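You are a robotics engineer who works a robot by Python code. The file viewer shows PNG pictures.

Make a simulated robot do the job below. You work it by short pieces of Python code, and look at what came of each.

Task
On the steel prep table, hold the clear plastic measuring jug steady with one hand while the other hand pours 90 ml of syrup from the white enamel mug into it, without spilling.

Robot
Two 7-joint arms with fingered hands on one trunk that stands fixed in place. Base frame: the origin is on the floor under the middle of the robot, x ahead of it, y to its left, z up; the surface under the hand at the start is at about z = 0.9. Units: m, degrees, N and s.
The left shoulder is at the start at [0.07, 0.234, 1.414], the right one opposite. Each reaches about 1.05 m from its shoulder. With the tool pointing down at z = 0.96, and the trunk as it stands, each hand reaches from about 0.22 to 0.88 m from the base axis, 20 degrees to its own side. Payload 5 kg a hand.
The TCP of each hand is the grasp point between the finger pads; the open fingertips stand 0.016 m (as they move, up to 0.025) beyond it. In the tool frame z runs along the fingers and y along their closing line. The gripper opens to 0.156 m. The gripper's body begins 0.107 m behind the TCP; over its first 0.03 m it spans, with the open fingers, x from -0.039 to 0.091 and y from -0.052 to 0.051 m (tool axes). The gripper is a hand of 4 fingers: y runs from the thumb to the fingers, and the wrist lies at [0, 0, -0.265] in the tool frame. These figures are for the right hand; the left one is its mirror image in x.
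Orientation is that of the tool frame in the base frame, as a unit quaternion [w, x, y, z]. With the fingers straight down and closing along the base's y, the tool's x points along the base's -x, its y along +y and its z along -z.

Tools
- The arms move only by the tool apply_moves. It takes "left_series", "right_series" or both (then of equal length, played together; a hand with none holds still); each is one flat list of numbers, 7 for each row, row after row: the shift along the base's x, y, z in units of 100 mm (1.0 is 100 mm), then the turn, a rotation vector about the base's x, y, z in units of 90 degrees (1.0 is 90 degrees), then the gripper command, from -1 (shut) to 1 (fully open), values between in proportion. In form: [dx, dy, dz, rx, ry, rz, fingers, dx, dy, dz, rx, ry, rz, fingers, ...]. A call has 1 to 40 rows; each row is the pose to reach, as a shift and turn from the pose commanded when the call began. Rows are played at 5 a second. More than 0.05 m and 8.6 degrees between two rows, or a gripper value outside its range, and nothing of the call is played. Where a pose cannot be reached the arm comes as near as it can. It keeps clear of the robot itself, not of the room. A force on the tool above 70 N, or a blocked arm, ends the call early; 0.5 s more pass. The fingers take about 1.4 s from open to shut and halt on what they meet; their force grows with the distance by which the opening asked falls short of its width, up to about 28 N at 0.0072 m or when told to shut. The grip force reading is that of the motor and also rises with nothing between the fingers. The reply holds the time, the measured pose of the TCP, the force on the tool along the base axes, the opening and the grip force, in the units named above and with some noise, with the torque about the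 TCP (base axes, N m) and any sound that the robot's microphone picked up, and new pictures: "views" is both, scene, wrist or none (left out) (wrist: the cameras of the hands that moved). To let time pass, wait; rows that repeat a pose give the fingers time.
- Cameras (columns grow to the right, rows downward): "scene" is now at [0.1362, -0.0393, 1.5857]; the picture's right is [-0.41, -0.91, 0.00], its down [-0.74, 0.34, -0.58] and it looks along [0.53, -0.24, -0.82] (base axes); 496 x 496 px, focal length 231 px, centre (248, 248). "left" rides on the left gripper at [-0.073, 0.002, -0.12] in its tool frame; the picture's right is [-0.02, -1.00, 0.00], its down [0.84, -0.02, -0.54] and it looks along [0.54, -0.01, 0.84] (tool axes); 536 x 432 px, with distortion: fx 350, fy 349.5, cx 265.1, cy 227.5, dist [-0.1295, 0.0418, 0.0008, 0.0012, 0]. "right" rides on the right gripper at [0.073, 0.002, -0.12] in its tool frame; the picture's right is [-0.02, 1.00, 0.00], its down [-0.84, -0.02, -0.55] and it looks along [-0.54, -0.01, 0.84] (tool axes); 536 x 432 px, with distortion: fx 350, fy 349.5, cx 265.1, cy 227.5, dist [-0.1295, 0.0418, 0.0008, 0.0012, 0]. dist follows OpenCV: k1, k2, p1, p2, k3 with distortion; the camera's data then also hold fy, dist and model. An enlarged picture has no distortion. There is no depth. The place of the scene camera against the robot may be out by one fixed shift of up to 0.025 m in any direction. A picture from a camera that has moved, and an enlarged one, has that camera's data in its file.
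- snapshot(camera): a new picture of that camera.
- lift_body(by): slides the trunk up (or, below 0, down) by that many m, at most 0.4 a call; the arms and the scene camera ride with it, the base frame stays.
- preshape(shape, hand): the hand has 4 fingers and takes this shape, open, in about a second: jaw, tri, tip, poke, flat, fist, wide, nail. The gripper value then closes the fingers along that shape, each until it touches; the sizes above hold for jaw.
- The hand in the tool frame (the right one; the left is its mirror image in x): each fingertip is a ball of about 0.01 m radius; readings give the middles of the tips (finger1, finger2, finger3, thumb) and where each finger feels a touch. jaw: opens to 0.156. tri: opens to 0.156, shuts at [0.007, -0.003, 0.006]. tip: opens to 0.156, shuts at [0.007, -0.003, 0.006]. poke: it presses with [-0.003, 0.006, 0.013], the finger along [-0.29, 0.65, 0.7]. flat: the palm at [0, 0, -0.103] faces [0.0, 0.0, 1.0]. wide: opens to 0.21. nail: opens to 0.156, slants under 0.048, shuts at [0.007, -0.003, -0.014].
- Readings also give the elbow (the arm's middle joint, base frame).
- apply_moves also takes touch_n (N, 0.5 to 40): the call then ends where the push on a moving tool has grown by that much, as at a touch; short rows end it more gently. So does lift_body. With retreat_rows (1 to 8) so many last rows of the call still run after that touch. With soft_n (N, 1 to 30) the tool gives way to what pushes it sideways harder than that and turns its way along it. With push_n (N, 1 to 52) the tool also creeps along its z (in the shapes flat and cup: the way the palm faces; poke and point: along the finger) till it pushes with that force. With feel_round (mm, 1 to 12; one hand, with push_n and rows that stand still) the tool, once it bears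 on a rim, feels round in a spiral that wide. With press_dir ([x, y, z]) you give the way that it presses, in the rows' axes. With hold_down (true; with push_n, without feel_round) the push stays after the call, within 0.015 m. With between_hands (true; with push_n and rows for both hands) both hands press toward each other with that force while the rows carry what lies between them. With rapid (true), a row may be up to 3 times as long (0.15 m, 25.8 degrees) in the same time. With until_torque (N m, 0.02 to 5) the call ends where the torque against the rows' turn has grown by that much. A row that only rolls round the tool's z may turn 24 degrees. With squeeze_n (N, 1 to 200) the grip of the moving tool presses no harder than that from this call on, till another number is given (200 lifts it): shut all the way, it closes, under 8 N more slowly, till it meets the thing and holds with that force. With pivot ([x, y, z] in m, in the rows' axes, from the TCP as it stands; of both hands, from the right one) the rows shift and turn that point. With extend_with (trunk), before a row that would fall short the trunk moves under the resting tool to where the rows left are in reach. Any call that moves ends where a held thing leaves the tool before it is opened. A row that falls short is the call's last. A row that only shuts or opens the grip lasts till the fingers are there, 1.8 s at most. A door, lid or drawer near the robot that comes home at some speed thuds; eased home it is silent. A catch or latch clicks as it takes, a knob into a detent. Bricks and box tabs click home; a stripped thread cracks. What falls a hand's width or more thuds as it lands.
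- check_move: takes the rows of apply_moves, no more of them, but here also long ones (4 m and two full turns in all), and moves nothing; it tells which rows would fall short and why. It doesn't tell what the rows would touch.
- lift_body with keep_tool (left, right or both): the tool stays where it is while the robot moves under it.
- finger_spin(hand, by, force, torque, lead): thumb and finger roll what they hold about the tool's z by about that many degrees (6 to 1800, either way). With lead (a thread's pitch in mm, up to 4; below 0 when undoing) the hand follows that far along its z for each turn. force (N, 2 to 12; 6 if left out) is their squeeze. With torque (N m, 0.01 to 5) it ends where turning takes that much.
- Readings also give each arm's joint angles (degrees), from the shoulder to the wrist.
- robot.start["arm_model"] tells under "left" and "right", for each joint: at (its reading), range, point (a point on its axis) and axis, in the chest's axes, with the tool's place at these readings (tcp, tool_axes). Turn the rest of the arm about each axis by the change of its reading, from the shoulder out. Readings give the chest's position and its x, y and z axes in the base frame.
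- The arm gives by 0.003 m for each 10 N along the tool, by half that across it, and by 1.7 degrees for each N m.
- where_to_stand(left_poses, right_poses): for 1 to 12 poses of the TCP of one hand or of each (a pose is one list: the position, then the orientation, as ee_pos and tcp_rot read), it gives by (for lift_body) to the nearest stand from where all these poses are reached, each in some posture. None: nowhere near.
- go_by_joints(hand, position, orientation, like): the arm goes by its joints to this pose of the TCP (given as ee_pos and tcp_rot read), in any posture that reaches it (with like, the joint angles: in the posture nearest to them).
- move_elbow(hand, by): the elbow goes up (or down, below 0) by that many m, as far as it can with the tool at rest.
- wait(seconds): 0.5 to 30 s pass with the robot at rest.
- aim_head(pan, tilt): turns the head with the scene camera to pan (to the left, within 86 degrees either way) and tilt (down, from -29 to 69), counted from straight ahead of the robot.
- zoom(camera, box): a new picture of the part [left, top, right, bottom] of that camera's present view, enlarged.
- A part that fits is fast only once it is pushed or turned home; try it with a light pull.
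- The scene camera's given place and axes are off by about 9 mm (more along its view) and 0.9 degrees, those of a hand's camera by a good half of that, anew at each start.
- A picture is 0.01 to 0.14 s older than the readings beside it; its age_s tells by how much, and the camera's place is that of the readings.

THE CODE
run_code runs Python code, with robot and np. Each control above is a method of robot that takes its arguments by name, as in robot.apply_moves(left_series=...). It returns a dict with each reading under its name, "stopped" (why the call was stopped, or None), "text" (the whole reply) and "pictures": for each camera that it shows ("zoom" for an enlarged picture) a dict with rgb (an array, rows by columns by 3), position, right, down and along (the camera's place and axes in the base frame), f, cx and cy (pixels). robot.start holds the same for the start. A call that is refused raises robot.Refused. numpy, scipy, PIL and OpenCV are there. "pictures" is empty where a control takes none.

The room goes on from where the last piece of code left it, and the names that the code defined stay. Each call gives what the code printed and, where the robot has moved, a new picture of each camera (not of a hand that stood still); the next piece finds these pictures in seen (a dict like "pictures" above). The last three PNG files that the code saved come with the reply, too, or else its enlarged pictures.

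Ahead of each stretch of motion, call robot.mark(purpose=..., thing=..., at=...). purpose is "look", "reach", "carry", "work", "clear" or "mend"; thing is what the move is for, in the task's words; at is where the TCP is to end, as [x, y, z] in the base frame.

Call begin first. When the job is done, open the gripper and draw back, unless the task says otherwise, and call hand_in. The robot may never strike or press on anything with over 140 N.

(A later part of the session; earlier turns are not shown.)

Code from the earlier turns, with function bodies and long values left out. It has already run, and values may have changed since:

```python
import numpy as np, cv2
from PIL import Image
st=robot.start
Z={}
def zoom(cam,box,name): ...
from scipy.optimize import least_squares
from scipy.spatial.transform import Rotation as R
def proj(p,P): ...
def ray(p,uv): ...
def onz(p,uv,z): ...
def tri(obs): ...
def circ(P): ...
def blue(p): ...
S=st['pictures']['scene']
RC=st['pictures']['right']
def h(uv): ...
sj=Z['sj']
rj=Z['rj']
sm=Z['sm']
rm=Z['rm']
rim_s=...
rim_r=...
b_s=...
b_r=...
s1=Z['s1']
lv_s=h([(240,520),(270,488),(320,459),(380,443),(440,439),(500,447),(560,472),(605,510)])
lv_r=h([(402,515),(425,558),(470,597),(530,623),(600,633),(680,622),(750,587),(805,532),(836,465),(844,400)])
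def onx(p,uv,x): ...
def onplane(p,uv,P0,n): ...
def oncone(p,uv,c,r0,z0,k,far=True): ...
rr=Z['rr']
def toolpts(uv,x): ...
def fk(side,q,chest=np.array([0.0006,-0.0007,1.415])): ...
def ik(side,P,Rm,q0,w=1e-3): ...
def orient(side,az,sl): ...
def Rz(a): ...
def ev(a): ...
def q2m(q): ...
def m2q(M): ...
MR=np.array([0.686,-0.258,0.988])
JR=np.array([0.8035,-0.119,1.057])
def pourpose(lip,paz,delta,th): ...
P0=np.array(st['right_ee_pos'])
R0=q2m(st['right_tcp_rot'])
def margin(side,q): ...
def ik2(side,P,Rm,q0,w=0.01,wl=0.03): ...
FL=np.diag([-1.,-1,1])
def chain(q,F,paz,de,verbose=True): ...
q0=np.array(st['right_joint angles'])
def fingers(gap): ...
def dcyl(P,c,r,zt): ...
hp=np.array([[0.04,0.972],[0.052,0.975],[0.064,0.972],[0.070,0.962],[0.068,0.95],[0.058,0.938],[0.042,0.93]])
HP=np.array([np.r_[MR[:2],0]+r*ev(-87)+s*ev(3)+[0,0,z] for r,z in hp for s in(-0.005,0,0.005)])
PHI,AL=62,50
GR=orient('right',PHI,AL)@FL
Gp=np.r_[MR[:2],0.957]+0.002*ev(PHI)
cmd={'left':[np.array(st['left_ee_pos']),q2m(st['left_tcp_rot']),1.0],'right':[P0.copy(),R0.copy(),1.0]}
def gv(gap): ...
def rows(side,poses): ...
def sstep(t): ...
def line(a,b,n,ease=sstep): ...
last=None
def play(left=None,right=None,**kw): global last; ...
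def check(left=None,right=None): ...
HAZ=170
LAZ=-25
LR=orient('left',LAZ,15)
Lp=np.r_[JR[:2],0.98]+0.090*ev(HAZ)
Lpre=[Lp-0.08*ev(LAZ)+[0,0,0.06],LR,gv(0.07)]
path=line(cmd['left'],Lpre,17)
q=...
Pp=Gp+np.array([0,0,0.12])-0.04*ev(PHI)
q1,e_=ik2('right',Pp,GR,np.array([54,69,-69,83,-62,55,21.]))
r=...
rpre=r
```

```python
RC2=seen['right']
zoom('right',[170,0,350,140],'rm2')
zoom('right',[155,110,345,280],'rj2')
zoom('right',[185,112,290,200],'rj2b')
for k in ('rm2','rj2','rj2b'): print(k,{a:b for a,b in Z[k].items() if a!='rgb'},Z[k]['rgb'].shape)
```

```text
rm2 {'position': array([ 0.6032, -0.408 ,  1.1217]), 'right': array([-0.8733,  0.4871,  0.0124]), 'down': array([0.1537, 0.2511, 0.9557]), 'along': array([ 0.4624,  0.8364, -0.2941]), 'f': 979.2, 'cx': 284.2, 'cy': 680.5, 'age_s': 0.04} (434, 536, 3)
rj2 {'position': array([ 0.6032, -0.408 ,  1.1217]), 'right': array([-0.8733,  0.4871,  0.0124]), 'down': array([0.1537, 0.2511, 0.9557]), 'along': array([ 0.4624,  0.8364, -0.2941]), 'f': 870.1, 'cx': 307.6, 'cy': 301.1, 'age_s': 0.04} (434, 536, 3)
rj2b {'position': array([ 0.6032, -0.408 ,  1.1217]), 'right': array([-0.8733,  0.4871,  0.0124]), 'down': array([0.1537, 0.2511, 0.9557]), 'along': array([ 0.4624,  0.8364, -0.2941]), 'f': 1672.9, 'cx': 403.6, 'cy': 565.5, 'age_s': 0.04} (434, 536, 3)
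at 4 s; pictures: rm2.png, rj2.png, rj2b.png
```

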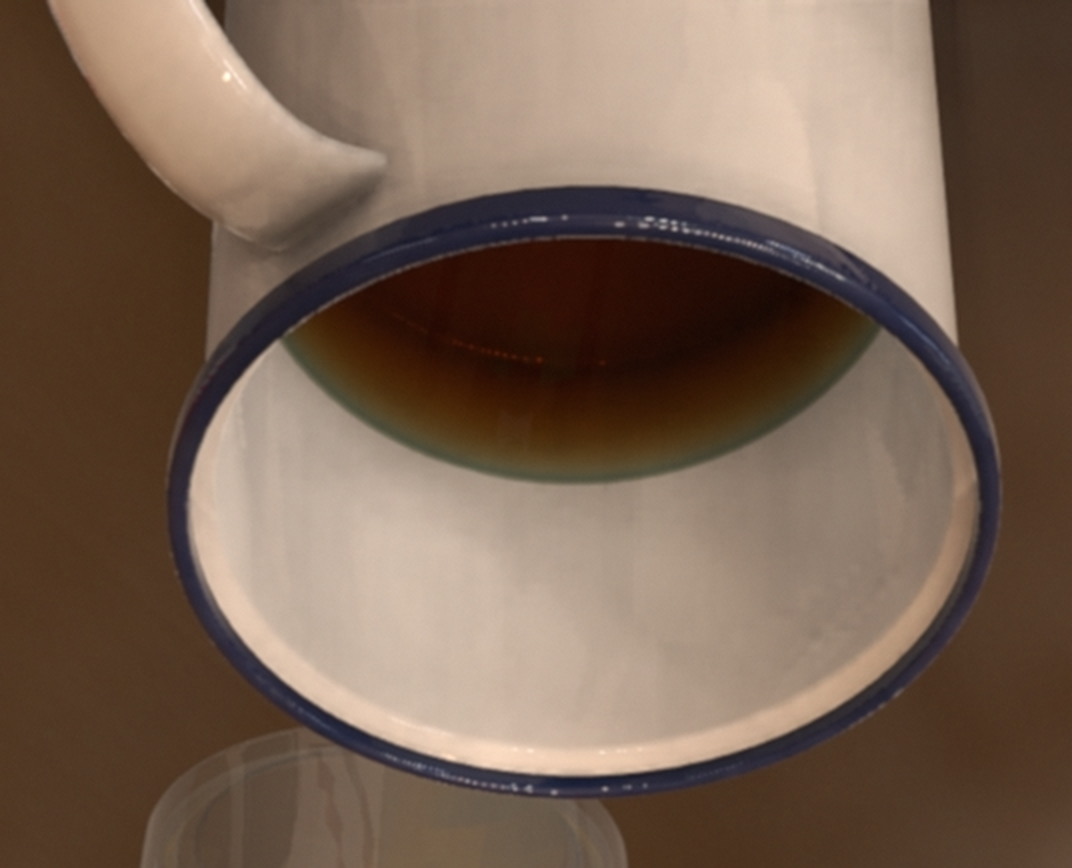

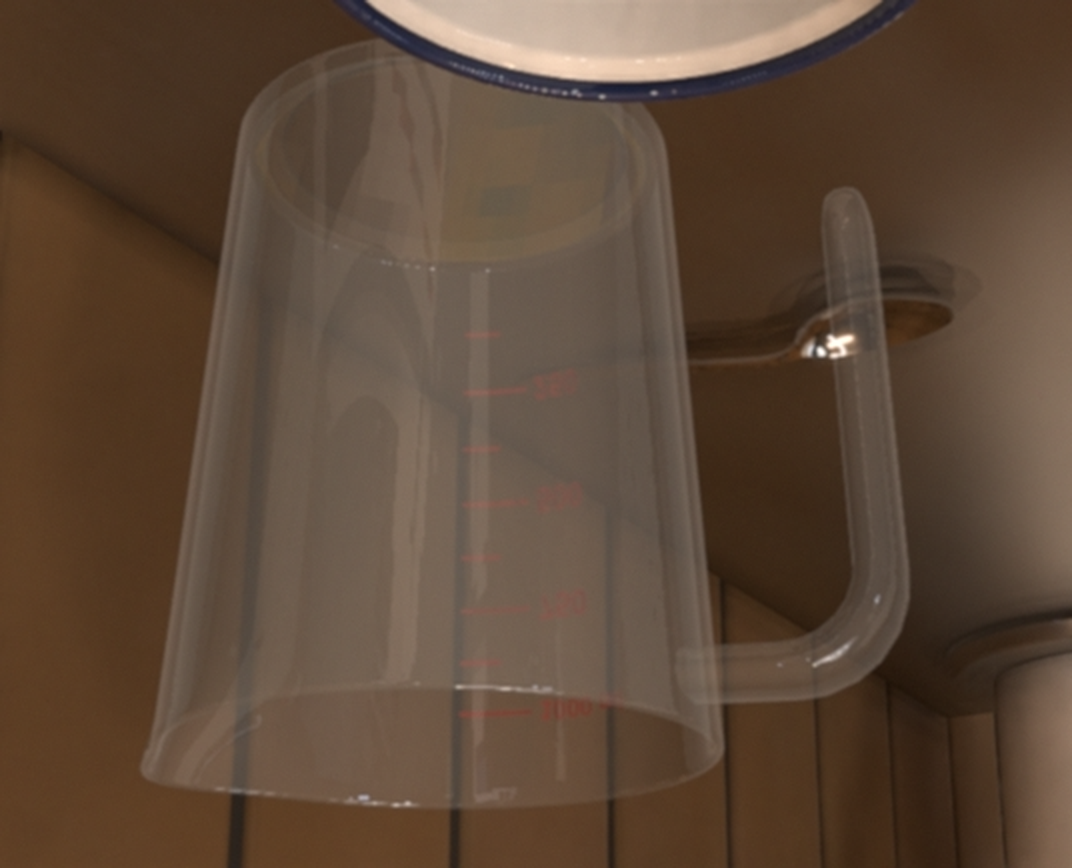

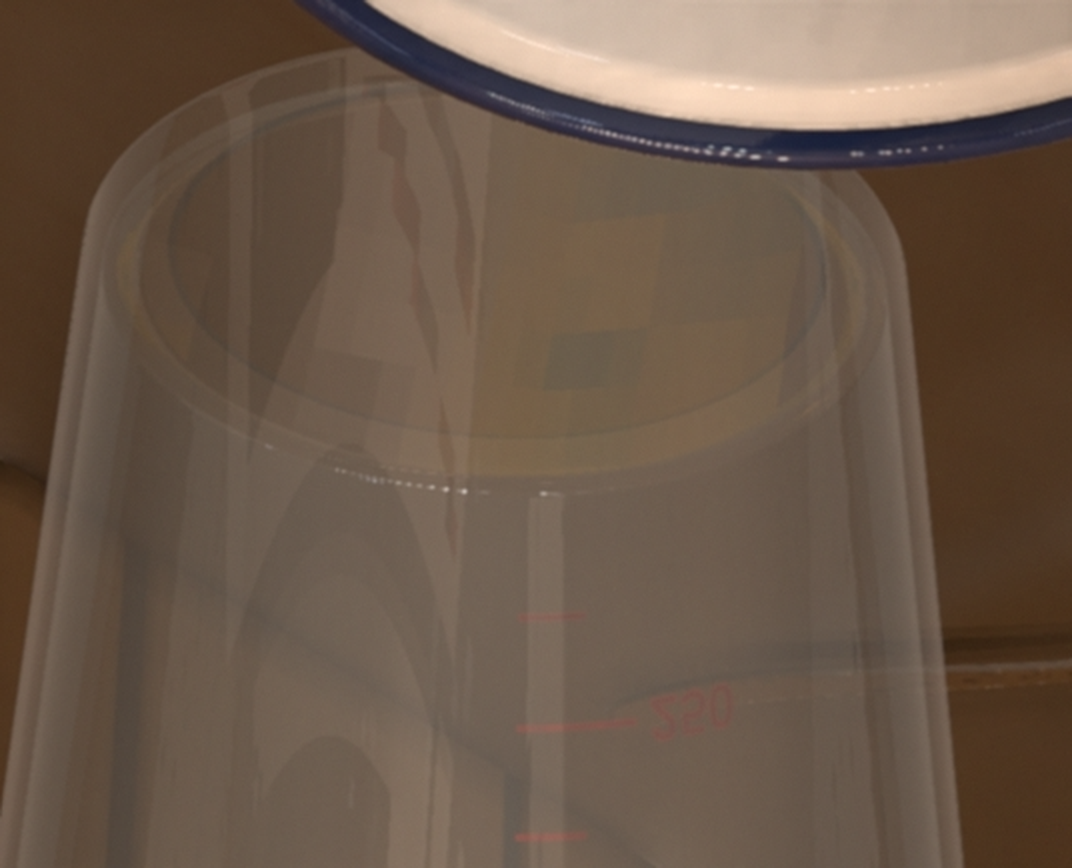

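```python
from scipy.ndimage import map_coordinates, gaussian_filter
def refine(p,pts,rng=3.0,normals=None,sig=0.8):
    pts=np.array(pts,float); img=gaussian_filter(p['rgb'].astype(float),(sig,sig,0))
    if normals is None:
        t=np.gradient(pts,axis=0); t/=np.linalg.norm(t,axis=1,keepdims=True); normals=np.c_[-t[:,1],t[:,0]]
    out=[]; s=np.arange(-rng,rng+.01,0.1)
    for c,n in zip(pts,normals):
        t=np.array([n[1],-n[0]]); G=c+s[:,None,None]*n+np.arange(-2,3)[None,:,None]*t
        v=np.stack([map_coordinates(img[...,k],[G[...,1],G[...,0]],order=3,mode='nearest',prefilter=False).mean(1) for k in range(3)],1)
        g=np.linalg.norm(np.gradient(v,axis=0),axis=1); out.append(c+s[np.argmax(g)]*n)
    return np.array(out)
rm2=Z['rm2'];rj2=Z['rj2'];rj2b=Z['rj2b'];rk=Z['rk']
def cam(p,c):
    B=np.c_[p['right'],p['down'],p['along']]; B2=B@R.from_rotvec(c[3:]).as_matrix(); q=dict(p)
    q['position']=p['position']+B@c[:3]; q['right'],q['down'],q['along']=B2.T; return q
def circres(p,uv,c,r,z):
    # pixel distance (in radians of view) of points from a level circle
    a=np.linspace(0,2*np.pi,721); C=np.c_[c[0]+r*np.cos(a),c[1]+r*np.sin(a),np.full_like(a,z)]; U=proj(p,C)
    d=np.linalg.norm(uv[:,None]-U[None,:-1],axis=2); i=d.argmin(1); t=U[i+1]-U[i]; t/=np.linalg.norm(t,axis=1,keepdims=True); w=uv-U[i]
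    return w[:,0]*t[:,1]-w[:,1]*t[:,0]
def torres(p,uv,c,r,z,tube):
    a=np.linspace(0,2*np.pi,1441); C=np.c_[c[0]+r*np.cos(a),c[1]+r*np.sin(a),np.full_like(a,z)]-p['position']
    d=ray(p,uv); t=d@C.T; dist=np.sqrt(np.maximum((C**2).sum(1)[None]-t**2,0)); i=dist.argmin(1); k=np.arange(len(uv))
    return (dist[k,i]-tube)/t[k,i]*p['f']
o_rm2=refine(rm2,h([(167,500),(178,420),(280,282),(370,228),(480,195),(590,185),(700,196),(810,232),(900,290),(975,385),(1001,490),(985,580),(930,665),(850,730),(740,780),(600,798),(470,788),(350,750),(250,685),(190,600)]))
i_rm2=refine(rm2,h([(330,302),(400,268),(490,245),(590,237),(690,245),(780,270),(850,305)]))
o_rm=refine(rm,h([(368,530),(385,450),(430,385),(510,320),(580,290),(660,279),(750,292),(830,335),(895,410),(924,510),(905,610),(850,695),(770,755),(640,786),(530,767),(440,705),(385,620)]))
i_rm=refine(rm,h([(420,445),(470,378),(550,326),(660,305),(750,320),(810,352)]))
o_sm=refine(sm,h([(175,430),(195,350),(250,291),(330,252),(420,241),(510,252),(590,288),(650,345),(676,430),(660,495),(610,555),(530,595),(430,609),(330,593),(250,555),(195,500)]))
lv2=refine(rm2,h([(295,352),(340,396),(400,438),(480,470),(570,484),(660,475),(740,447),(810,402),(865,350)]),4)
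lv_r2=refine(rm,lv_r[1:-1]); lv_s2=refine(sm,lv_s[1:])
rim_r2=refine(rj2,h([(400,688),(470,686),(540,689),(610,698),(670,713)]),2); rim_r2b=h([(721,750),(690,778),(610,797),(520,806)])
b_r2=h([(168,245),(185,300),(240,358),(330,405),(430,430),(520,436),(620,430),(710,405),(780,362),(825,295),(815,235),(200,170),(270,122),(350,97)])
MK_r2=h([(466,335),(465,393),(464,449),(463,504),(462,557),(461,610),(460,662),(459,714)])
MK_rk=h([(233,277),(278,343),(320,409),(364,475),(408,541),(453,609),(497,676),(542,745)])
PTS={'timer':[('s',S,(246,191)),('r',RC,(264,243))],'hole':[('s',s1,h((870,224))),('r',RC,(142.5,66))],
 'hend':[('s',sj,h((495,935))),('r',rj,h((505,75))),('r',rj2,h((845,200)))],
 'ram':[('s',s1,h((554,240))),('r',rr,h((523,450)))]}
names=['mx','my','mz','mr','ma','lz','lr','jx','jy','jz','jr','bz','br']
x0=np.r_[np.zeros(12),0.686,-0.258,0.987,0.0415,0.002,0.944,0.038,0.8035,-0.119,1.057,0.057,0.91,0.04]
x0=np.r_[x0,np.concatenate([tri([(p,np.array(uv,float)) for _,p,uv in o])[0] for o in PTS.values()]),np.concatenate([tri([(rj2,a),(rk,b)])[0] for a,b in zip(MK_r2,MK_rk)])]
def res(x,show=False):
    cs,cr=x[:6],x[6:12]; v=dict(zip(names,x[12:25])); C={'s':cs,'r':cr}; m=(v['mx'],v['my']); j=(v['jx'],v['jy']); out={}
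    out['prior']=np.r_[cs[:3]/0.012,cs[3:]/0.012,cr[:3]/0.004,cr[3:]/0.007]
    for n,p,c,uv in (('o2',rm2,cr,o_rm2),('i2',rm2,cr,i_rm2),('o1',rm,cr,o_rm),('i1',rm,cr,i_rm),('os',sm,cs,o_sm)): out[n]=torres(cam(p,c),uv,m,v['mr'],v['mz'],v['ma'])/1.0
    for n,p,c,uv in (('l2',rm2,cr,lv2),('l1',rm,cr,lv_r2),('ls',sm,cs,lv_s2)): out[n]=circres(cam(p,c),uv,m,v['lr'],v['lz'])/1.0
    for n,p,c,uv in (('js',sj,cs,rim_s),('j1',rj,cr,rim_r[:8]),('j2',rj2,cr,np.r_[rim_r2,rim_r2b])): out[n]=circres(cam(p,c),uv,j,v['jr'],v['jz'])/2
    for n,p,c,uv in (('bs',sj,cs,b_s),('b1',rj,cr,b_r),('b2',rj2b,cr,b_r2)): out[n]=circres(cam(p,c),uv,j,v['br'],v['bz'])/2
    k=25
    for n,o in PTS.items():
        out[n]=np.concatenate([(proj(cam(p,C[w]),x[k:k+3])[0]-uv)/p['f']/0.002 for w,p,uv in o]); k+=3
    M=x[k:].reshape(-1,3); out['mk']=np.r_[(proj(cam(rj2,cr),M)-MK_r2).ravel()/1.0,(proj(cam(rk,cr),M)-MK_rk).ravel()/2]
    if show: print({n:round(float(np.sqrt((o**2).mean())),2) for n,o in out.items()}); print({a:round(float(b),4) for a,b in v.items()}); print(x[:12].round(4)); print(x[25:k].reshape(-1,3).round(4)); print(np.c_[np.linalg.norm(M[:,:2]-j,axis=1),np.degrees(np.arctan2(M[:,1]-j[1],M[:,0]-j[0])),M[:,2]].round(4))
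    return np.concatenate(list(out.values()))
s=least_squares(res,x0,x_scale=0.001,loss='soft_l1',diff_step=None,max_nfev=30); res(s.x,True); XB=s.x
print(np.sqrt(np.diag(np.linalg.inv(s.jac.T@s.jac)))[:25].round(4))
```

```text
{'prior': 0.88, 'o2': 2.12, 'i2': 0.95, 'o1': 2.26, 'i1': 3.1, 'os': 1.65, 'l2': 0.38, 'l1': 1.53, 'ls': 0.47, 'js': 0.53, 'j1': 0.72, 'j2': 0.18, 'bs': 0.31, 'b1': 0.8, 'b2': 0.44, 'timer': 0.89, 'hole': 1.2, 'hend': 0.46, 'ram': 1.03, 'mk': 0.07}
{'mx': 0.6885, 'my': -0.2616, 'mz': 0.9814, 'mr': 0.0439, 'ma': 0.0017, 'lz': 0.9369, 'lr': 0.0376, 'jx': 0.8104, 'jy': -0.1194, 'jz': 1.0444, 'jr': 0.058, 'bz': 0.9031, 'br': 0.0394}
[ 0.0028  0.0091  0.0165  0.0102  0.0012 -0.0206 -0.0058 -0.0021 -0.0015
 -0.0007  0.0006 -0.0056]
[[ 0.7903 -0.3298  0.9626]
 [ 0.5362 -0.4851  0.9117]
 [ 0.7219 -0.103   0.9314]
 [ 0.5668 -0.3004  0.9509]]
[[5.33000e-02 5.91128e+01 9.22300e-01]
 [5.49000e-02 5.90685e+01 9.37900e-01]
 [5.57000e-02 5.89919e+01 9.52900e-01]
 [5.69000e-02 5.89546e+01 9.67300e-01]
 [5.82000e-02 5.88828e+01 9.81000e-01]
 [5.94000e-02 5.88050e+01 9.94500e-01]
 [6.02000e-02 5.87982e+01 1.00770e+00]
 [6.10000e-02 5.87814e+01 1.02070e+00]]
[0.0043 0.0052 0.0044 0.0036 0.0046 0.0039 0.0027 0.0036 0.0029 0.0028
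 0.0036 0.0028 0.0017 0.0027 0.0042 0.0003 0.0001 0.0043 0.0004 0.0018
 0.0029 0.0041 0.0005 0.0044 0.0003]
at 4 s; pictures: none, as the robot has not moved
```

```python
def toolcam(p,rd,side):
    Rt=q2m(rd[side+'_tcp_rot']); Pt=np.array(rd[side+'_ee_pos']); q=dict(p)
    q['position']=Rt.T@(p['position']-Pt)
    for k in('right','down','along'): q[k]=Rt.T@p[k]
    return q
def overlay(p,polys,name,scale=2,col=(0,255,0)):
    im=cv2.resize(p['rgb'],None,fx=scale,fy=scale,interpolation=cv2.INTER_CUBIC).copy()
    for U in polys:
        for u in U:
            if np.all(np.abs(u)<1e4): cv2.circle(im,tuple(np.round(((u+0.5)*scale-0.5)*16).astype(int).tolist()),12,col,-1,cv2.LINE_AA,4)
    Image.fromarray(im).save(name)
def ball(p,c,r,n=30):
    d=c-p['position']; D=np.linalg.norm(d); d=d/D; u=np.cross(d,[1,0.1,0.2]); u/=np.linalg.norm(u); v=np.cross(d,u); a=np.linspace(0,2*np.pi,n,endpoint=False)
    return proj(p,c-d*r*r/D+r*np.sqrt(1-r*r/D/D)*(np.cos(a)[:,None]*u+np.sin(a)[:,None]*v))
zoom('right',[20,130,170,290],'fa'); zoom('right',[410,125,536,285],'fb')
for k in('fa','fb'):
    t=toolcam(Z[k],rpre,'right'); overlay(t,[ball(t,np.array(c),0.01) for c in rpre['right_fingertips']],k+'.png')
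print(t['position'])
```

```text
[ 0.07420647  0.00363634 -0.11932924]
at 4 s; pictures: fa.png, fb.png
```

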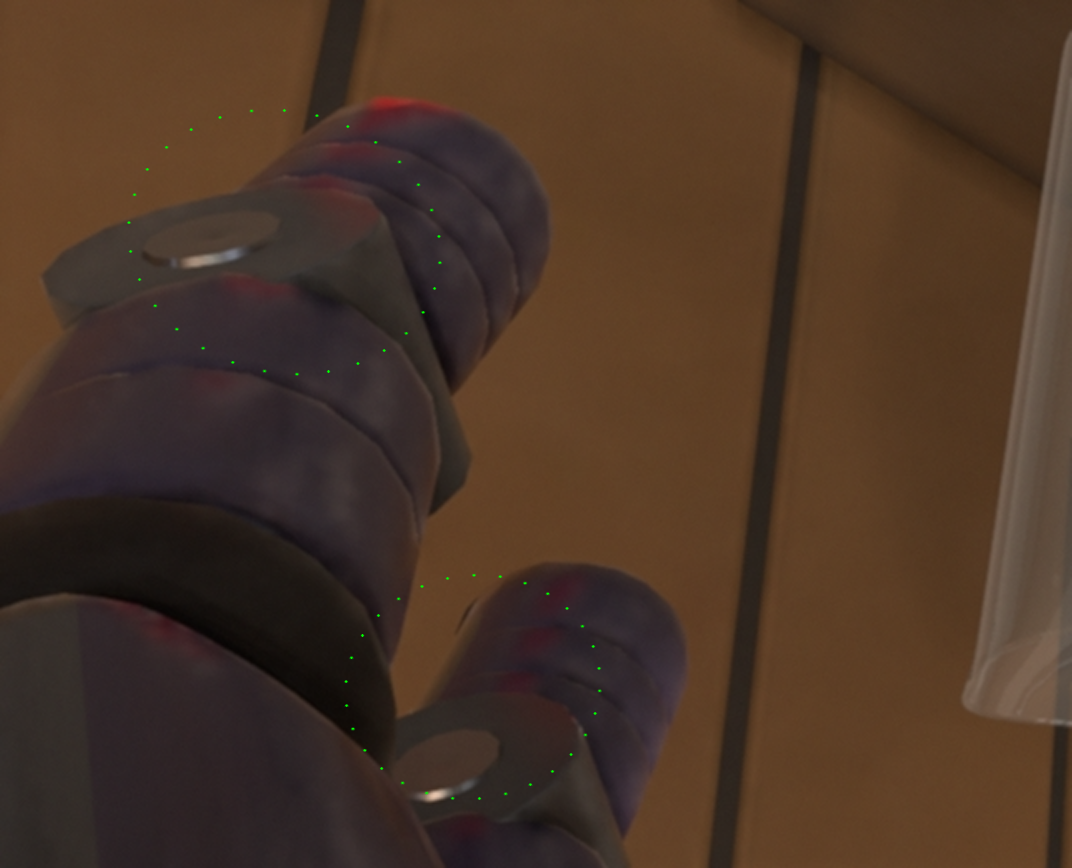

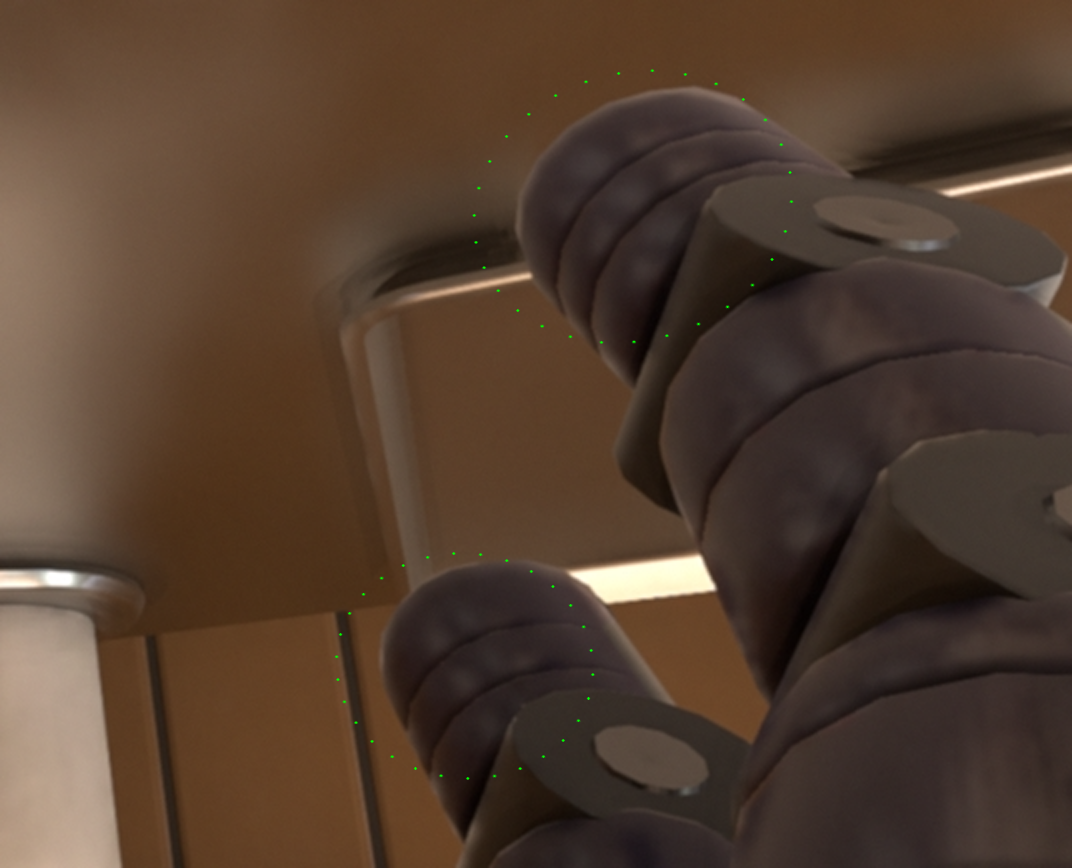

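```python
ft=np.array(rpre['right_fingertips'])
tfa=toolcam(Z['fa'],rpre,'right');tfb=toolcam(Z['fb'],rpre,'right')
FT=[(tfa,ft[3],h([(550,225),(535,170),(495,125),(440,102)])),(tfa,ft[2],h([(688,660),(672,610),(630,574),(575,562)])),
    (tfb,ft[0],h([(517,215),(535,162),(590,113),(660,89)])),(tfb,ft[1],h([(381,655),(397,610),(445,572),(505,561)]))]
FT=[(p,c,refine(p,uv,3)) for p,c,uv in FT]
def ballres(p,c,uv,r):
    d=ray(p,uv); w=c-p['position']; t=d@w; return (np.sqrt(w@w-t*t)-r)/0.0006
o2=o_rm2[[0,1]+list(range(9,20))]; o1=o_rm[[0]+list(range(9,17))]; os_=o_sm[:9]
sideL=h([(240,150),(218,280),(190,480),(160,690)]); sideR=h([(667,160),(682,320),(700,500),(715,670)])
sideL=refine(rj2,sideL,3);sideR=refine(rj2,sideR,3)
def coneres(p,uv,c,r0,k):
    d=ray(p,uv); o=p['position']; out=[]
    for di in d:
        t=np.linspace(0.1,1.2,2201); X=o+t[:,None]*di; g=np.linalg.norm(X[:,:2]-c,axis=1)-(r0+k*(X[:,2]-0.91)); out.append(g.min())
    return np.array(out)
mside=refine(rm2,h([(222,30),(212,260),(208,330)]),4,np.array([[1.,0]]*3))[1:]; mside=np.r_[mside,refine(rm2,h([(932,40),(943,170),(954,300)]),4,np.array([[1.,0]]*3))]
x1=np.r_[XB,0.0095,0.049,0.065,0.04]
def res2(x,show=False):
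    cs,cr=x[:6],x[6:12]; v=dict(zip(names,x[12:25])); C={'s':cs,'r':cr}; m=(v['mx'],v['my']); j=(v['jx'],v['jy']); out={}
    rb,r0,kk,mo=x[-4:]
    out['prior']=np.r_[cs[:3]/0.012,cs[3:]/0.012,cr[:3]/0.004,cr[3:]/0.007,(rb-0.0095)/0.001]
    out['ft']=np.concatenate([ballres(cam(p,cr),c,uv,rb) for p,c,uv in FT])
    for n,p,c,uv in (('o2',rm2,cr,o2),('i2',rm2,cr,i_rm2),('o1',rm,cr,o1),('i1',rm,cr,i_rm),('os',sm,cs,os_)): out[n]=torres(cam(p,c),uv,m,v['mr'],v['mz'],v['ma'])/1.0
    for n,p,c,uv in (('l2',rm2,cr,lv2),('l1',rm,cr,lv_r2),('ls',sm,cs,lv_s2)): out[n]=circres(cam(p,c),uv,m,v['lr'],v['lz'])/1.0
    for n,p,c,uv in (('js',sj,cs,rim_s),('j1',rj,cr,rim_r[:8]),('j2',rj2,cr,np.r_[rim_r2,rim_r2b])): out[n]=circres(cam(p,c),uv,j,v['jr'],v['jz'])/2
    for n,p,c,uv in (('bs',sj,cs,b_s),('b1',rj,cr,b_r),('b2',rj2b,cr,b_r2)): out[n]=circres(cam(p,c),uv,j,v['br'],v['bz'])/2
    out['side']=coneres(cam(rj2,cr),np.r_[sideL,sideR],j,r0,kk)/0.0004
    out['mside']=coneres(cam(rm2,cr),mside,m,mo,0)/0.0004
    k=25
    for n,o in PTS.items():
        out[n]=np.concatenate([(proj(cam(p,C[w]),x[k:k+3])[0]-uv)/p['f']/0.002 for w,p,uv in o]); k+=3
    M=x[k:-4].reshape(-1,3); out['mk']=np.r_[(proj(cam(rj2,cr),M)-MK_r2).ravel()/1.0,(proj(cam(rk,cr),M)-MK_rk).ravel()/2]
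    out['mw']=(np.linalg.norm(M[:,:2]-j,axis=1)-(r0+kk*(M[:,2]-0.91)))/0.0005
    if show: print({n:round(float(np.sqrt((o**2).mean())),2) for n,o in out.items()}); print({a:round(float(b),4) for a,b in v.items()},x[-4:].round(4)); print(x[:12].round(4)); print(x[25:k].reshape(-1,3).round(4)); print(M[:,2].round(4))
    return np.concatenate(list(out.values()))
def jac(f,x,e=2e-5):
    f0=f(x); return np.stack([(f(x+e*np.eye(len(x))[i])-f0)/e for i in range(len(x))],1)
s=least_squares(res2,x1,jac=lambda x:jac(res2,x),x_scale=0.001,loss='soft_l1',max_nfev=25); res2(s.x,True); XB2=s.x
print(np.sqrt(np.diag(np.linalg.inv(s.jac.T@s.jac)))[:25].round(4))
```

```text
{'prior': 0.94, 'ft': 0.79, 'o2': 2.06, 'i2': 0.58, 'o1': 2.11, 'i1': 3.09, 'os': 1.22, 'l2': 0.51, 'l1': 1.2, 'ls': 0.82, 'js': 0.47, 'j1': 0.88, 'j2': 0.33, 'bs': 0.41, 'b1': 0.78, 'b2': 0.45, 'side': 0.25, 'mside': 0.08, 'timer': 1.06, 'hole': 0.37, 'hend': 0.25, 'ram': 0.71, 'mk': 0.24, 'mw': 0.18}
{'mx': 0.6892, 'my': -0.2618, 'mz': 0.9831, 'mr': 0.0432, 'ma': 0.0011, 'lz': 0.938, 'lr': 0.0379, 'jx': 0.8131, 'jy': -0.1167, 'jz': 1.0457, 'jr': 0.0591, 'bz': 0.9023, 'br': 0.0399} [0.0104 0.0502 0.0676 0.0401]
[ 0.0011  0.0093  0.004   0.0098  0.0035 -0.0247 -0.0072  0.0007 -0.0033
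  0.0016  0.0033 -0.006 ]
[[ 0.7903 -0.3298  0.9656]
 [ 0.5368 -0.4861  0.9127]
 [ 0.7229 -0.1013  0.9318]
 [ 0.5677 -0.3007  0.9506]]
[0.9233 0.9392 0.9543 0.9689 0.9828 0.9965 1.0096 1.0226]
[0.004  0.0027 0.003  0.0029 0.0045 0.0026 0.0005 0.0008 0.001  0.0017
 0.0026 0.0017 0.0005 0.0009 0.0009 0.0002 0.0001 0.001  0.0003 0.0005
 0.0013 0.0006 0.0004 0.0009 0.0002]
at 4 s; pictures: none, as the robot has not moved
```

```python
cs,cr=XB2[:6],XB2[6:12]
MR=np.array([0.689,-0.2618,0.9842]); JR=np.array([0.8128,-0.1168,1.046])
for nm,a,b in (('end',(845,200),(505,75)),('bend',(872,625),(650,250))):
    X,e_=tri([(cam(rj2,cr),h(a)),(cam(rj,cr),h(b))]); print(nm,X.round(4),np.degrees(np.arctan2(X[1]-JR[1],X[0]-JR[0])).round(1),e_)
for HAZ in (168,170,172):
    e=ev(HAZ); n=ev(HAZ+90)
    P=onplane(cam(rj2,cr),h([(845,195),(853,280),(866,430),(880,570),(862,640),(820,668),(730,673)]),JR,n); print(HAZ,np.c_[(P-JR)@e,P[:,2]].round(3).tolist())
    P=onplane(cam(rj,cr),h([(505,72),(560,135),(620,195),(650,235)]),JR,n); print('   ',np.c_[(P-JR)@e,P[:,2]].round(3).tolist())
for z in (0.901,): print('wall',onz(cam(rj2,cr),h([(20,142),(215,262),(800,632)]),z).round(3),onz(cam(RC,cr),[(130,272),(350,268)],z).round(3))
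HAZ=170
Lp=np.r_[JR[:2],0.974]+0.091*ev(HAZ)
ql=np.array(rpre['left_joint angles']); L0=np.array(rpre['left_ee_pos'])
for LAZ,LS in ((-25,15),(-25,20)):
  LR=orient('left',LAZ,LS); Lq=Lp-0.08*ev(LAZ)+[0,0,0.06]; sols=[]
  for seed in ([20,30,-20,100,-160,40,0],[20,30,-20,100,20,-40,-170],[20,30,-20,100,20,-40,170],[50,50,-60,110,-150,40,0],[0,20,0,100,-100,40,0],[0,20,0,100,-20,-40,-100],[0,10,20,100,160,40,0]):
    q1,e_=ik2('left',Lq,LR,np.array(seed,float))
    if e_>0.01 or any(np.abs(q1-s_).max()<15 for s_ in sols): continue
    sols.append(q1); q2,e2=ik2('left',Lp,LR,q1); PP=np.array([fk('left',ql+(q1-ql)*t)[0] for t in np.linspace(0,1,11)])
    d=(Lq-L0)/np.linalg.norm(Lq-L0); v=PP-L0
    print(LAZ,LS,q1.round(),q2.round(),round(e2,3),fk('left',q2)[2][3].round(2),'off',np.linalg.norm(v-(v@d)[:,None]*d,axis=1).max().round(2),'minz',PP[:,2].min().round(3),'maxx',PP[:,0].max().round(2))
```

```text
end [ 0.7228 -0.1013  0.9316] 170.2 [array([ 0.3, -0.3]), array([-0. ,  0.4])]
bend [ 0.7206 -0.1027  1.0265] 171.3 [array([ 2. , -1.2]), array([-0.4,  2. ])]
168 [[0.091, 0.928], [0.091, 0.949], [0.092, 0.983], [0.094, 1.014], [0.089, 1.028], [0.081, 1.033], [0.062, 1.033]]
    [[0.089, 0.925], [0.091, 0.963], [0.093, 0.998], [0.093, 1.016]]
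170 [[0.091, 0.93], [0.092, 0.951], [0.093, 0.985], [0.094, 1.015], [0.09, 1.029], [0.081, 1.034], [0.063, 1.033]]
    [[0.092, 0.93], [0.093, 0.968], [0.096, 1.003], [0.095, 1.02]]
172 [[0.092, 0.932], [0.093, 0.952], [0.094, 0.986], [0.095, 1.016], [0.091, 1.03], [0.082, 1.035], [0.063, 1.034]]
    [[0.094, 0.936], [0.096, 0.974], [0.098, 1.008], [0.098, 1.025]]
wall [[ 0.898 -0.17   0.901]
 [ 0.898 -0.104  0.901]
 [ 0.902  0.298  0.901]] [[ 0.899 -0.588  0.901]
 [ 0.896 -0.172  0.901]]
-25 15 [ -12.   -3.  -16.  106. -158.   23. -119.] [   0.   -7.  -16.   83. -148.   13. -131.] 0.001 [0.1  0.18 1.07] off 0.21 minz 1.034 maxx 0.66
-25 15 [  60.   38. -109.  104.  -39.  -51. -156.] [  61.   25. -112.   82.  -41.  -45. -145.] 0.0 [0.35 0.36 1.24] off 0.18 minz 1.034 maxx 0.66
-25 15 [ -7.   7. -38. 105. -32. -24. 124.] [  1.  -4. -32.  82. -37. -13. 125.] 0.001 [0.11 0.19 1.07] off 0.32 minz 1.034 maxx 0.67
-25 15 [ 28.  37. -61. 113. 160.  41. -24.] [ 39.  27. -71.  93. 154.  36. -12.] 0.001 [0.28 0.36 1.17] off 0.24 minz 1.034 maxx 0.77
-25 20 [ -13.   -7.  -14.  108. -163.   31. -119.] [  -0.  -10.  -13.   87. -160.   22. -122.] 0.002 [0.1  0.17 1.07] off 0.22 minz 1.034 maxx 0.66
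-25 20 [  67.   37. -115.  107.  -29.  -52. -158.] [  67.   25. -118.   85.  -30.  -45. -148.] 0.0 [0.37 0.35 1.27] off 0.2 minz 1.034 maxx 0.65
-25 20 [ -3.  11. -41. 107. -26. -33. 124.] [  5.   0. -38.  85. -29. -23. 124.] 0.0 [0.13 0.21 1.07] off 0.31 minz 1.034 maxx 0.68
at 4 s; pictures: none, as the robot has not moved
```

```python
HAZ=170.3; Lp=np.r_[JR[:2],0.974]+0.092*ev(HAZ)
LAZ,LS=-25,15
LR=orient('left',LAZ,LS); Lq=Lp-0.08*ev(LAZ)+[0,0,0.06]
def ik3(side,P,Rm,q0,fix,val):
    def f(q):
        p,r,_=fk(side,q); return np.r_[(p-P)*10,R.from_matrix(r@Rm.T).as_rotvec()*2,np.radians(q[fix]-val)]
    s=least_squares(f,q0,max_nfev=40); return s.x,np.linalg.norm(s.fun)
for seed in ([-12,-3,-16,106,-158,23,-119],[-7,7,-38,105,-32,-24,124]):
    q1=np.array(seed,float)
    for v3 in (-10,-20,-30,-40,-50,-60,-70,-80,-90,-100,-110):
        q1,e_=ik3('left',Lq,LR,q1,2,v3); qq=q1.copy(); qq[4:]=(qq[4:]+180)%360-180
        PP=np.array([fk('left',ql+(qq-ql)*t)[0] for t in np.linspace(0,1,11)]); d=(Lq-L0)/np.linalg.norm(Lq-L0); v=PP-L0
        print(qq.round(),round(e_,3),'m',round(margin('left',qq)),fk('left',qq)[2][3].round(2),'off',np.linalg.norm(v-(v@d)[:,None]*d,axis=1).max().round(2),'maxx',PP[:,0].max().round(2),PP[5].round(2))
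    print()
```

```text
[ -17.  -16.  -10.  104. -146.   24. -145.] 0.0 m 7 [0.   0.13 1.08] off 0.27 maxx 0.66 [ 0.55 -0.26  1.22]
[  -9.    5.  -20.  108. -168.   23. -101.] 0.0 m -4 [0.05 0.25 1.06] off 0.16 maxx 0.66 [ 0.62 -0.18  1.15]
[ -0.  18. -30. 111. 176.  28. -70.] 0.0 m -12 [0.1  0.33 1.08] off 0.25 maxx 0.79 [0.62 0.05 1.59]
[  9.  27. -40. 112. 167.  32. -50.] 0.0 m -3 [0.14 0.37 1.1 ] off 0.25 maxx 0.78 [0.58 0.03 1.59]
[ 18.  33. -50. 113. 163.  37. -36.] 0.0 m 1 [0.19 0.4  1.13] off 0.24 maxx 0.78 [0.56 0.02 1.59]
[ 27.  37. -60. 113. 160.  41. -25.] 0.0 m 4 [0.22 0.42 1.16] off 0.24 maxx 0.77 [0.54 0.   1.59]
[ 37.  39. -70. 114. 159.  44. -16.] 0.0 m 5 [0.25 0.43 1.19] off 0.24 maxx 0.76 [ 0.53 -0.01  1.59]
[ 46.  40. -80. 114. 159.  48.  -8.] 0.0 m 5 [0.28 0.43 1.22] off 0.24 maxx 0.76 [ 0.51 -0.02  1.59]
[ 56.  39. -90. 114. 159.  51.  -1.] 0.0 m 5 [0.31 0.43 1.25] off 0.25 maxx 0.75 [ 0.5  -0.04  1.58]
[  65.   38. -100.  113.  160.   54.    7.] 0.0 m 4 [0.34 0.42 1.29] off 0.25 maxx 0.74 [ 0.48 -0.06  1.58]
[  75.   34. -110.  113.  161.   57.   15.] 0.0 m 3 [0.36 0.41 1.32] off 0.26 maxx 0.72 [ 0.46 -0.07  1.57]

[-25. -51. -10. 113.  19. -38.  15.] 0.0 m -28 [ 0.01 -0.05  1.21] off 0.46 maxx 0.74 [ 0.46 -0.23  1.64]
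[-22. -29. -20. 111.   7. -29.  48.] 0.0 m -6 [-0.01  0.05  1.12] off 0.42 maxx 0.71 [ 0.45 -0.26  1.54]
[-14.  -7. -30. 107. -16. -23.  93.] 0.0 m 16 [0.01 0.17 1.07] off 0.36 maxx 0.68 [ 0.47 -0.28  1.41]
[ -5.  11. -40. 104. -36. -25. 132.] 0.0 m 34 [0.07 0.28 1.06] off 0.3 maxx 0.67 [ 0.52 -0.26  1.31]
[  5.  22. -50. 103. -43. -29. 154.] 0.0 m 18 [0.12 0.34 1.08] off 0.25 maxx 0.66 [ 0.55 -0.23  1.26]
[ 14.  29. -60. 103. -45. -34. 167.] 0.0 m 5 [0.16 0.38 1.11] off 0.22 maxx 0.66 [ 0.57 -0.21  1.23]
[ 23.  34. -70. 103. -45. -38. 177.] 0.0 m -5 [0.2  0.41 1.14] off 0.2 maxx 0.66 [ 0.58 -0.2   1.22]
[  33.   37.  -80.  103.  -44.  -42. -175.] 0.0 m -3 [0.24 0.42 1.17] off 0.19 maxx 0.66 [ 0.59 -0.19  1.21]
[  42.   39.  -90.  103.  -42.  -45. -168.] 0.0 m 4 [0.27 0.43 1.2 ] off 0.18 maxx 0.66 [ 0.59 -0.19  1.2 ]
[  51.   39. -100.  104.  -41.  -49. -162.] 0.0 m 10 [0.3  0.43 1.23] off 0.18 maxx 0.66 [ 0.6  -0.19  1.2 ]
[  61.   38. -110.  104.  -39.  -52. -156.] 0.0 m 16 [0.32 0.42 1.26] off 0.18 maxx 0.66 [ 0.6  -0.19  1.19]
at 4 s; pictures: none, as the robot has not moved
```

```python
Gp=np.r_[MR[:2],0.953]+0.002*ev(PHI)
mid=[Gp+[0,0,0.058]-0.012*ev(PHI),GR,gv(0.106)]
robot.mark(purpose='reach',thing='white enamel mug',at=[float(x) for x in Gp])
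r=play(right=line(cmd['right'],mid,6)); rmid=r
def brief(r,sides=('left','right')):
    print('t',r['time_s'],'stopped',r['stopped'])
    for s_ in sides: print(s_,r[s_+'_ee_pos'],r[s_+'_tcp_rot'],'F',r[s_+'_ft_force'],'T',r[s_+'_wrist_torque'],'gap',r[s_+'_finger_gap'],r[s_+'_gripper_force'],r[s_+'_joint angles'],r[s_+'_elbow'])
brief(r,('right',)); print(r['right_fingertips'])
def ring(c,r,z=None,n=72):
    a=np.linspace(0,2*np.pi,n,endpoint=False); return np.c_[c[0]+r*np.cos(a),c[1]+r*np.sin(a),np.full(n,c[2] if z is None else z)]
p=robot.snapshot(camera='right')['pictures']['right']; RC3=p; pc=cam(p,cr)
overlay(p,[proj(pc,ring(MR,0.0443,0.9831)),proj(pc,ring(MR,0.04,0.902)),proj(pc,ring(JR,0.059))],'ov.png')
zoom('scene',[205,165,305,265],'sg')
```

```text
t 6.1 stopped None
right [0.6848, -0.2713, 1.0102] [0.293, -0.483, 0.806, 0.175] F [-1.1, -0.8, -0.2] T [-0.01, 0.0, -0.01] gap 0.1088 0.2 [47.7, 65.1, -65.9, 80.3, -66.0, 50.3, 22.5] [0.2082, -0.5388, 1.3065]
[[0.0214, 0.0631, 0.006], [-0.0223, 0.0626, 0.0061], [-0.0222, -0.0637, 0.0059], [0.0218, -0.0638, 0.006]]
at 6 s; pictures: scene, right, ov.png, sg.png
```

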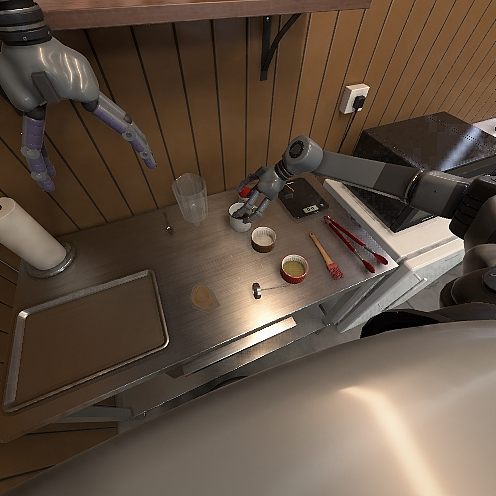

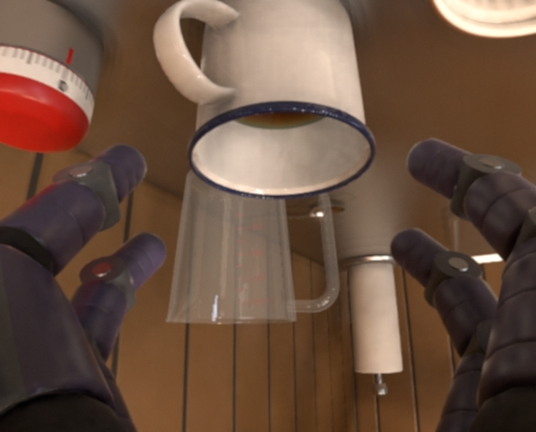

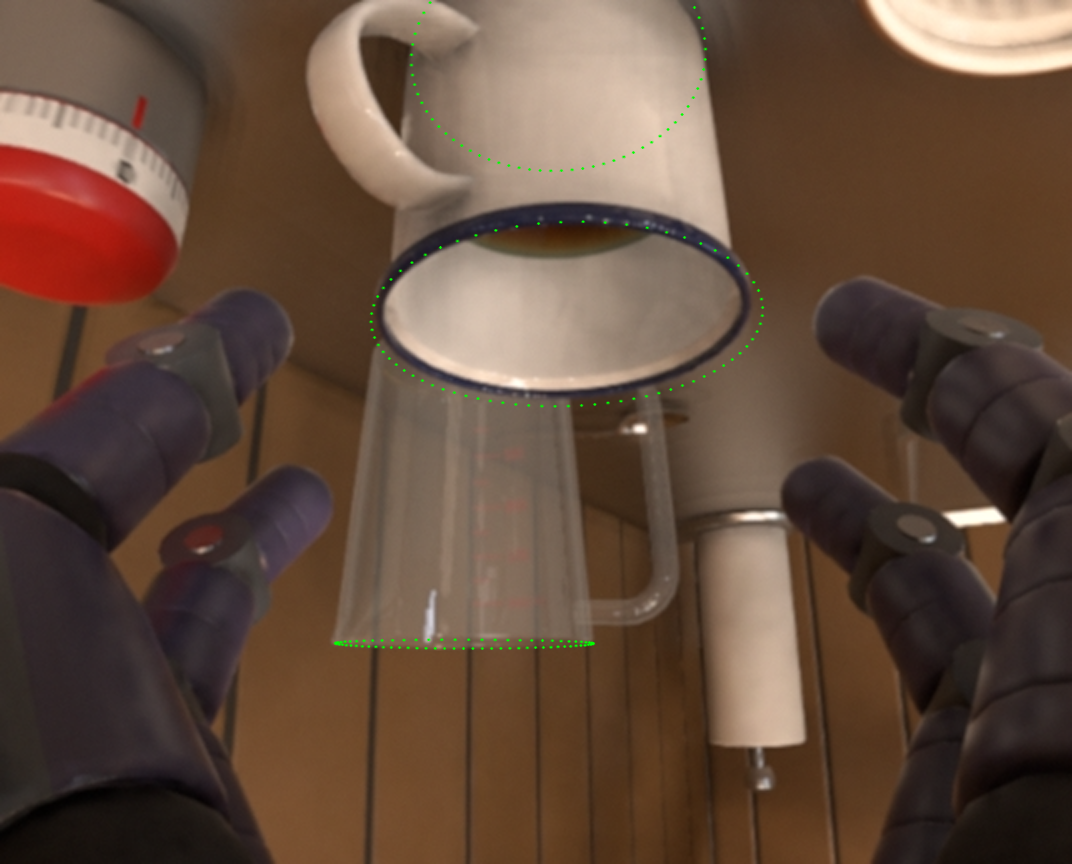

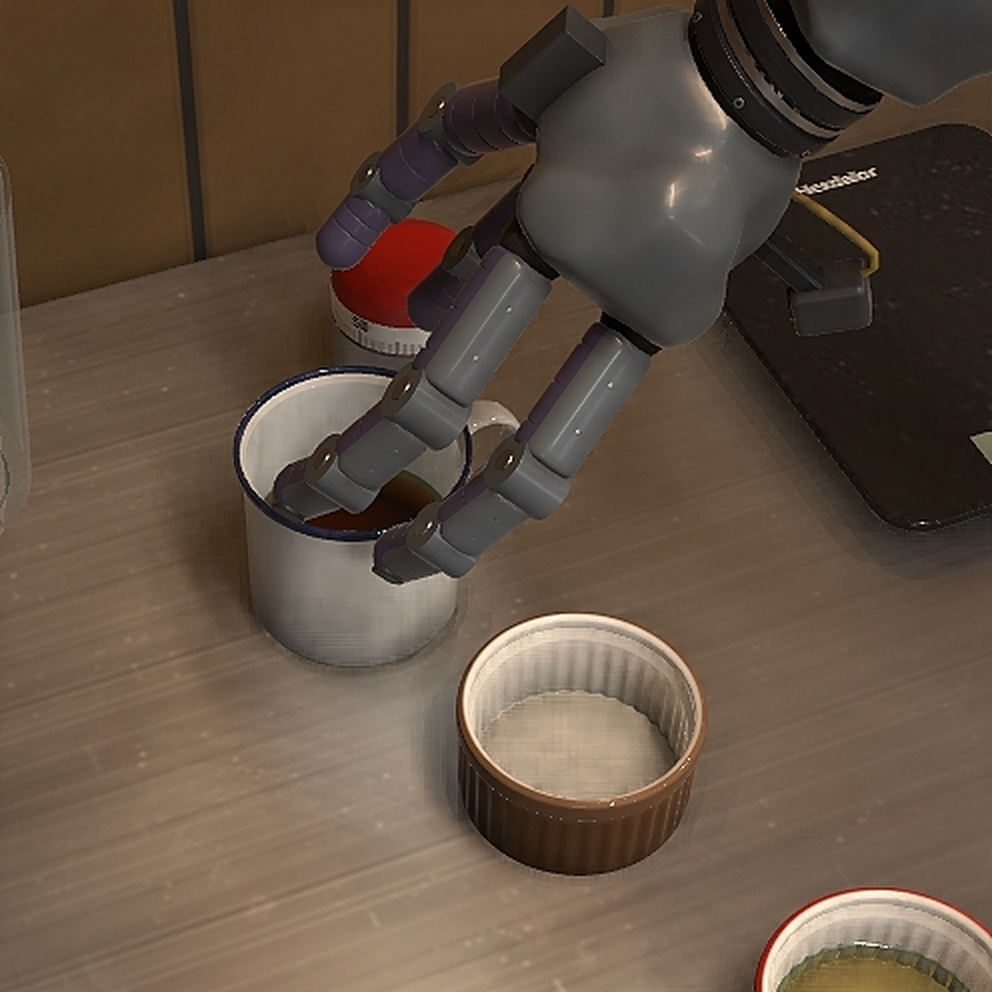

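```python
zoom('right',[175,80,390,215],'rm3'); rm3=Z['rm3']
zoom('right',[160,160,350,335],'rj3')
tc=cam(toolcam(RC3,rmid,'right'),cr)
print('caps',onx(tc,h([(163,343),(980,323)]),0.034).round(3),onx(tc,h([(203,540),(916,527)]),-0.010).round(3))
print({a:b for a,b in rm3.items() if a in('f','cx','cy')},rm3['rgb'].shape)
```

```text
caps [[ 0.034 -0.063 -0.028]
 [ 0.034  0.064 -0.024]] [[-0.01  -0.071 -0.022]
 [-0.01   0.068 -0.02 ]]
{'f': 841.7, 'cx': 224.1, 'cy': 416.7} (434, 536, 3)
at 6 s; pictures: rm3.png, rj3.png
```

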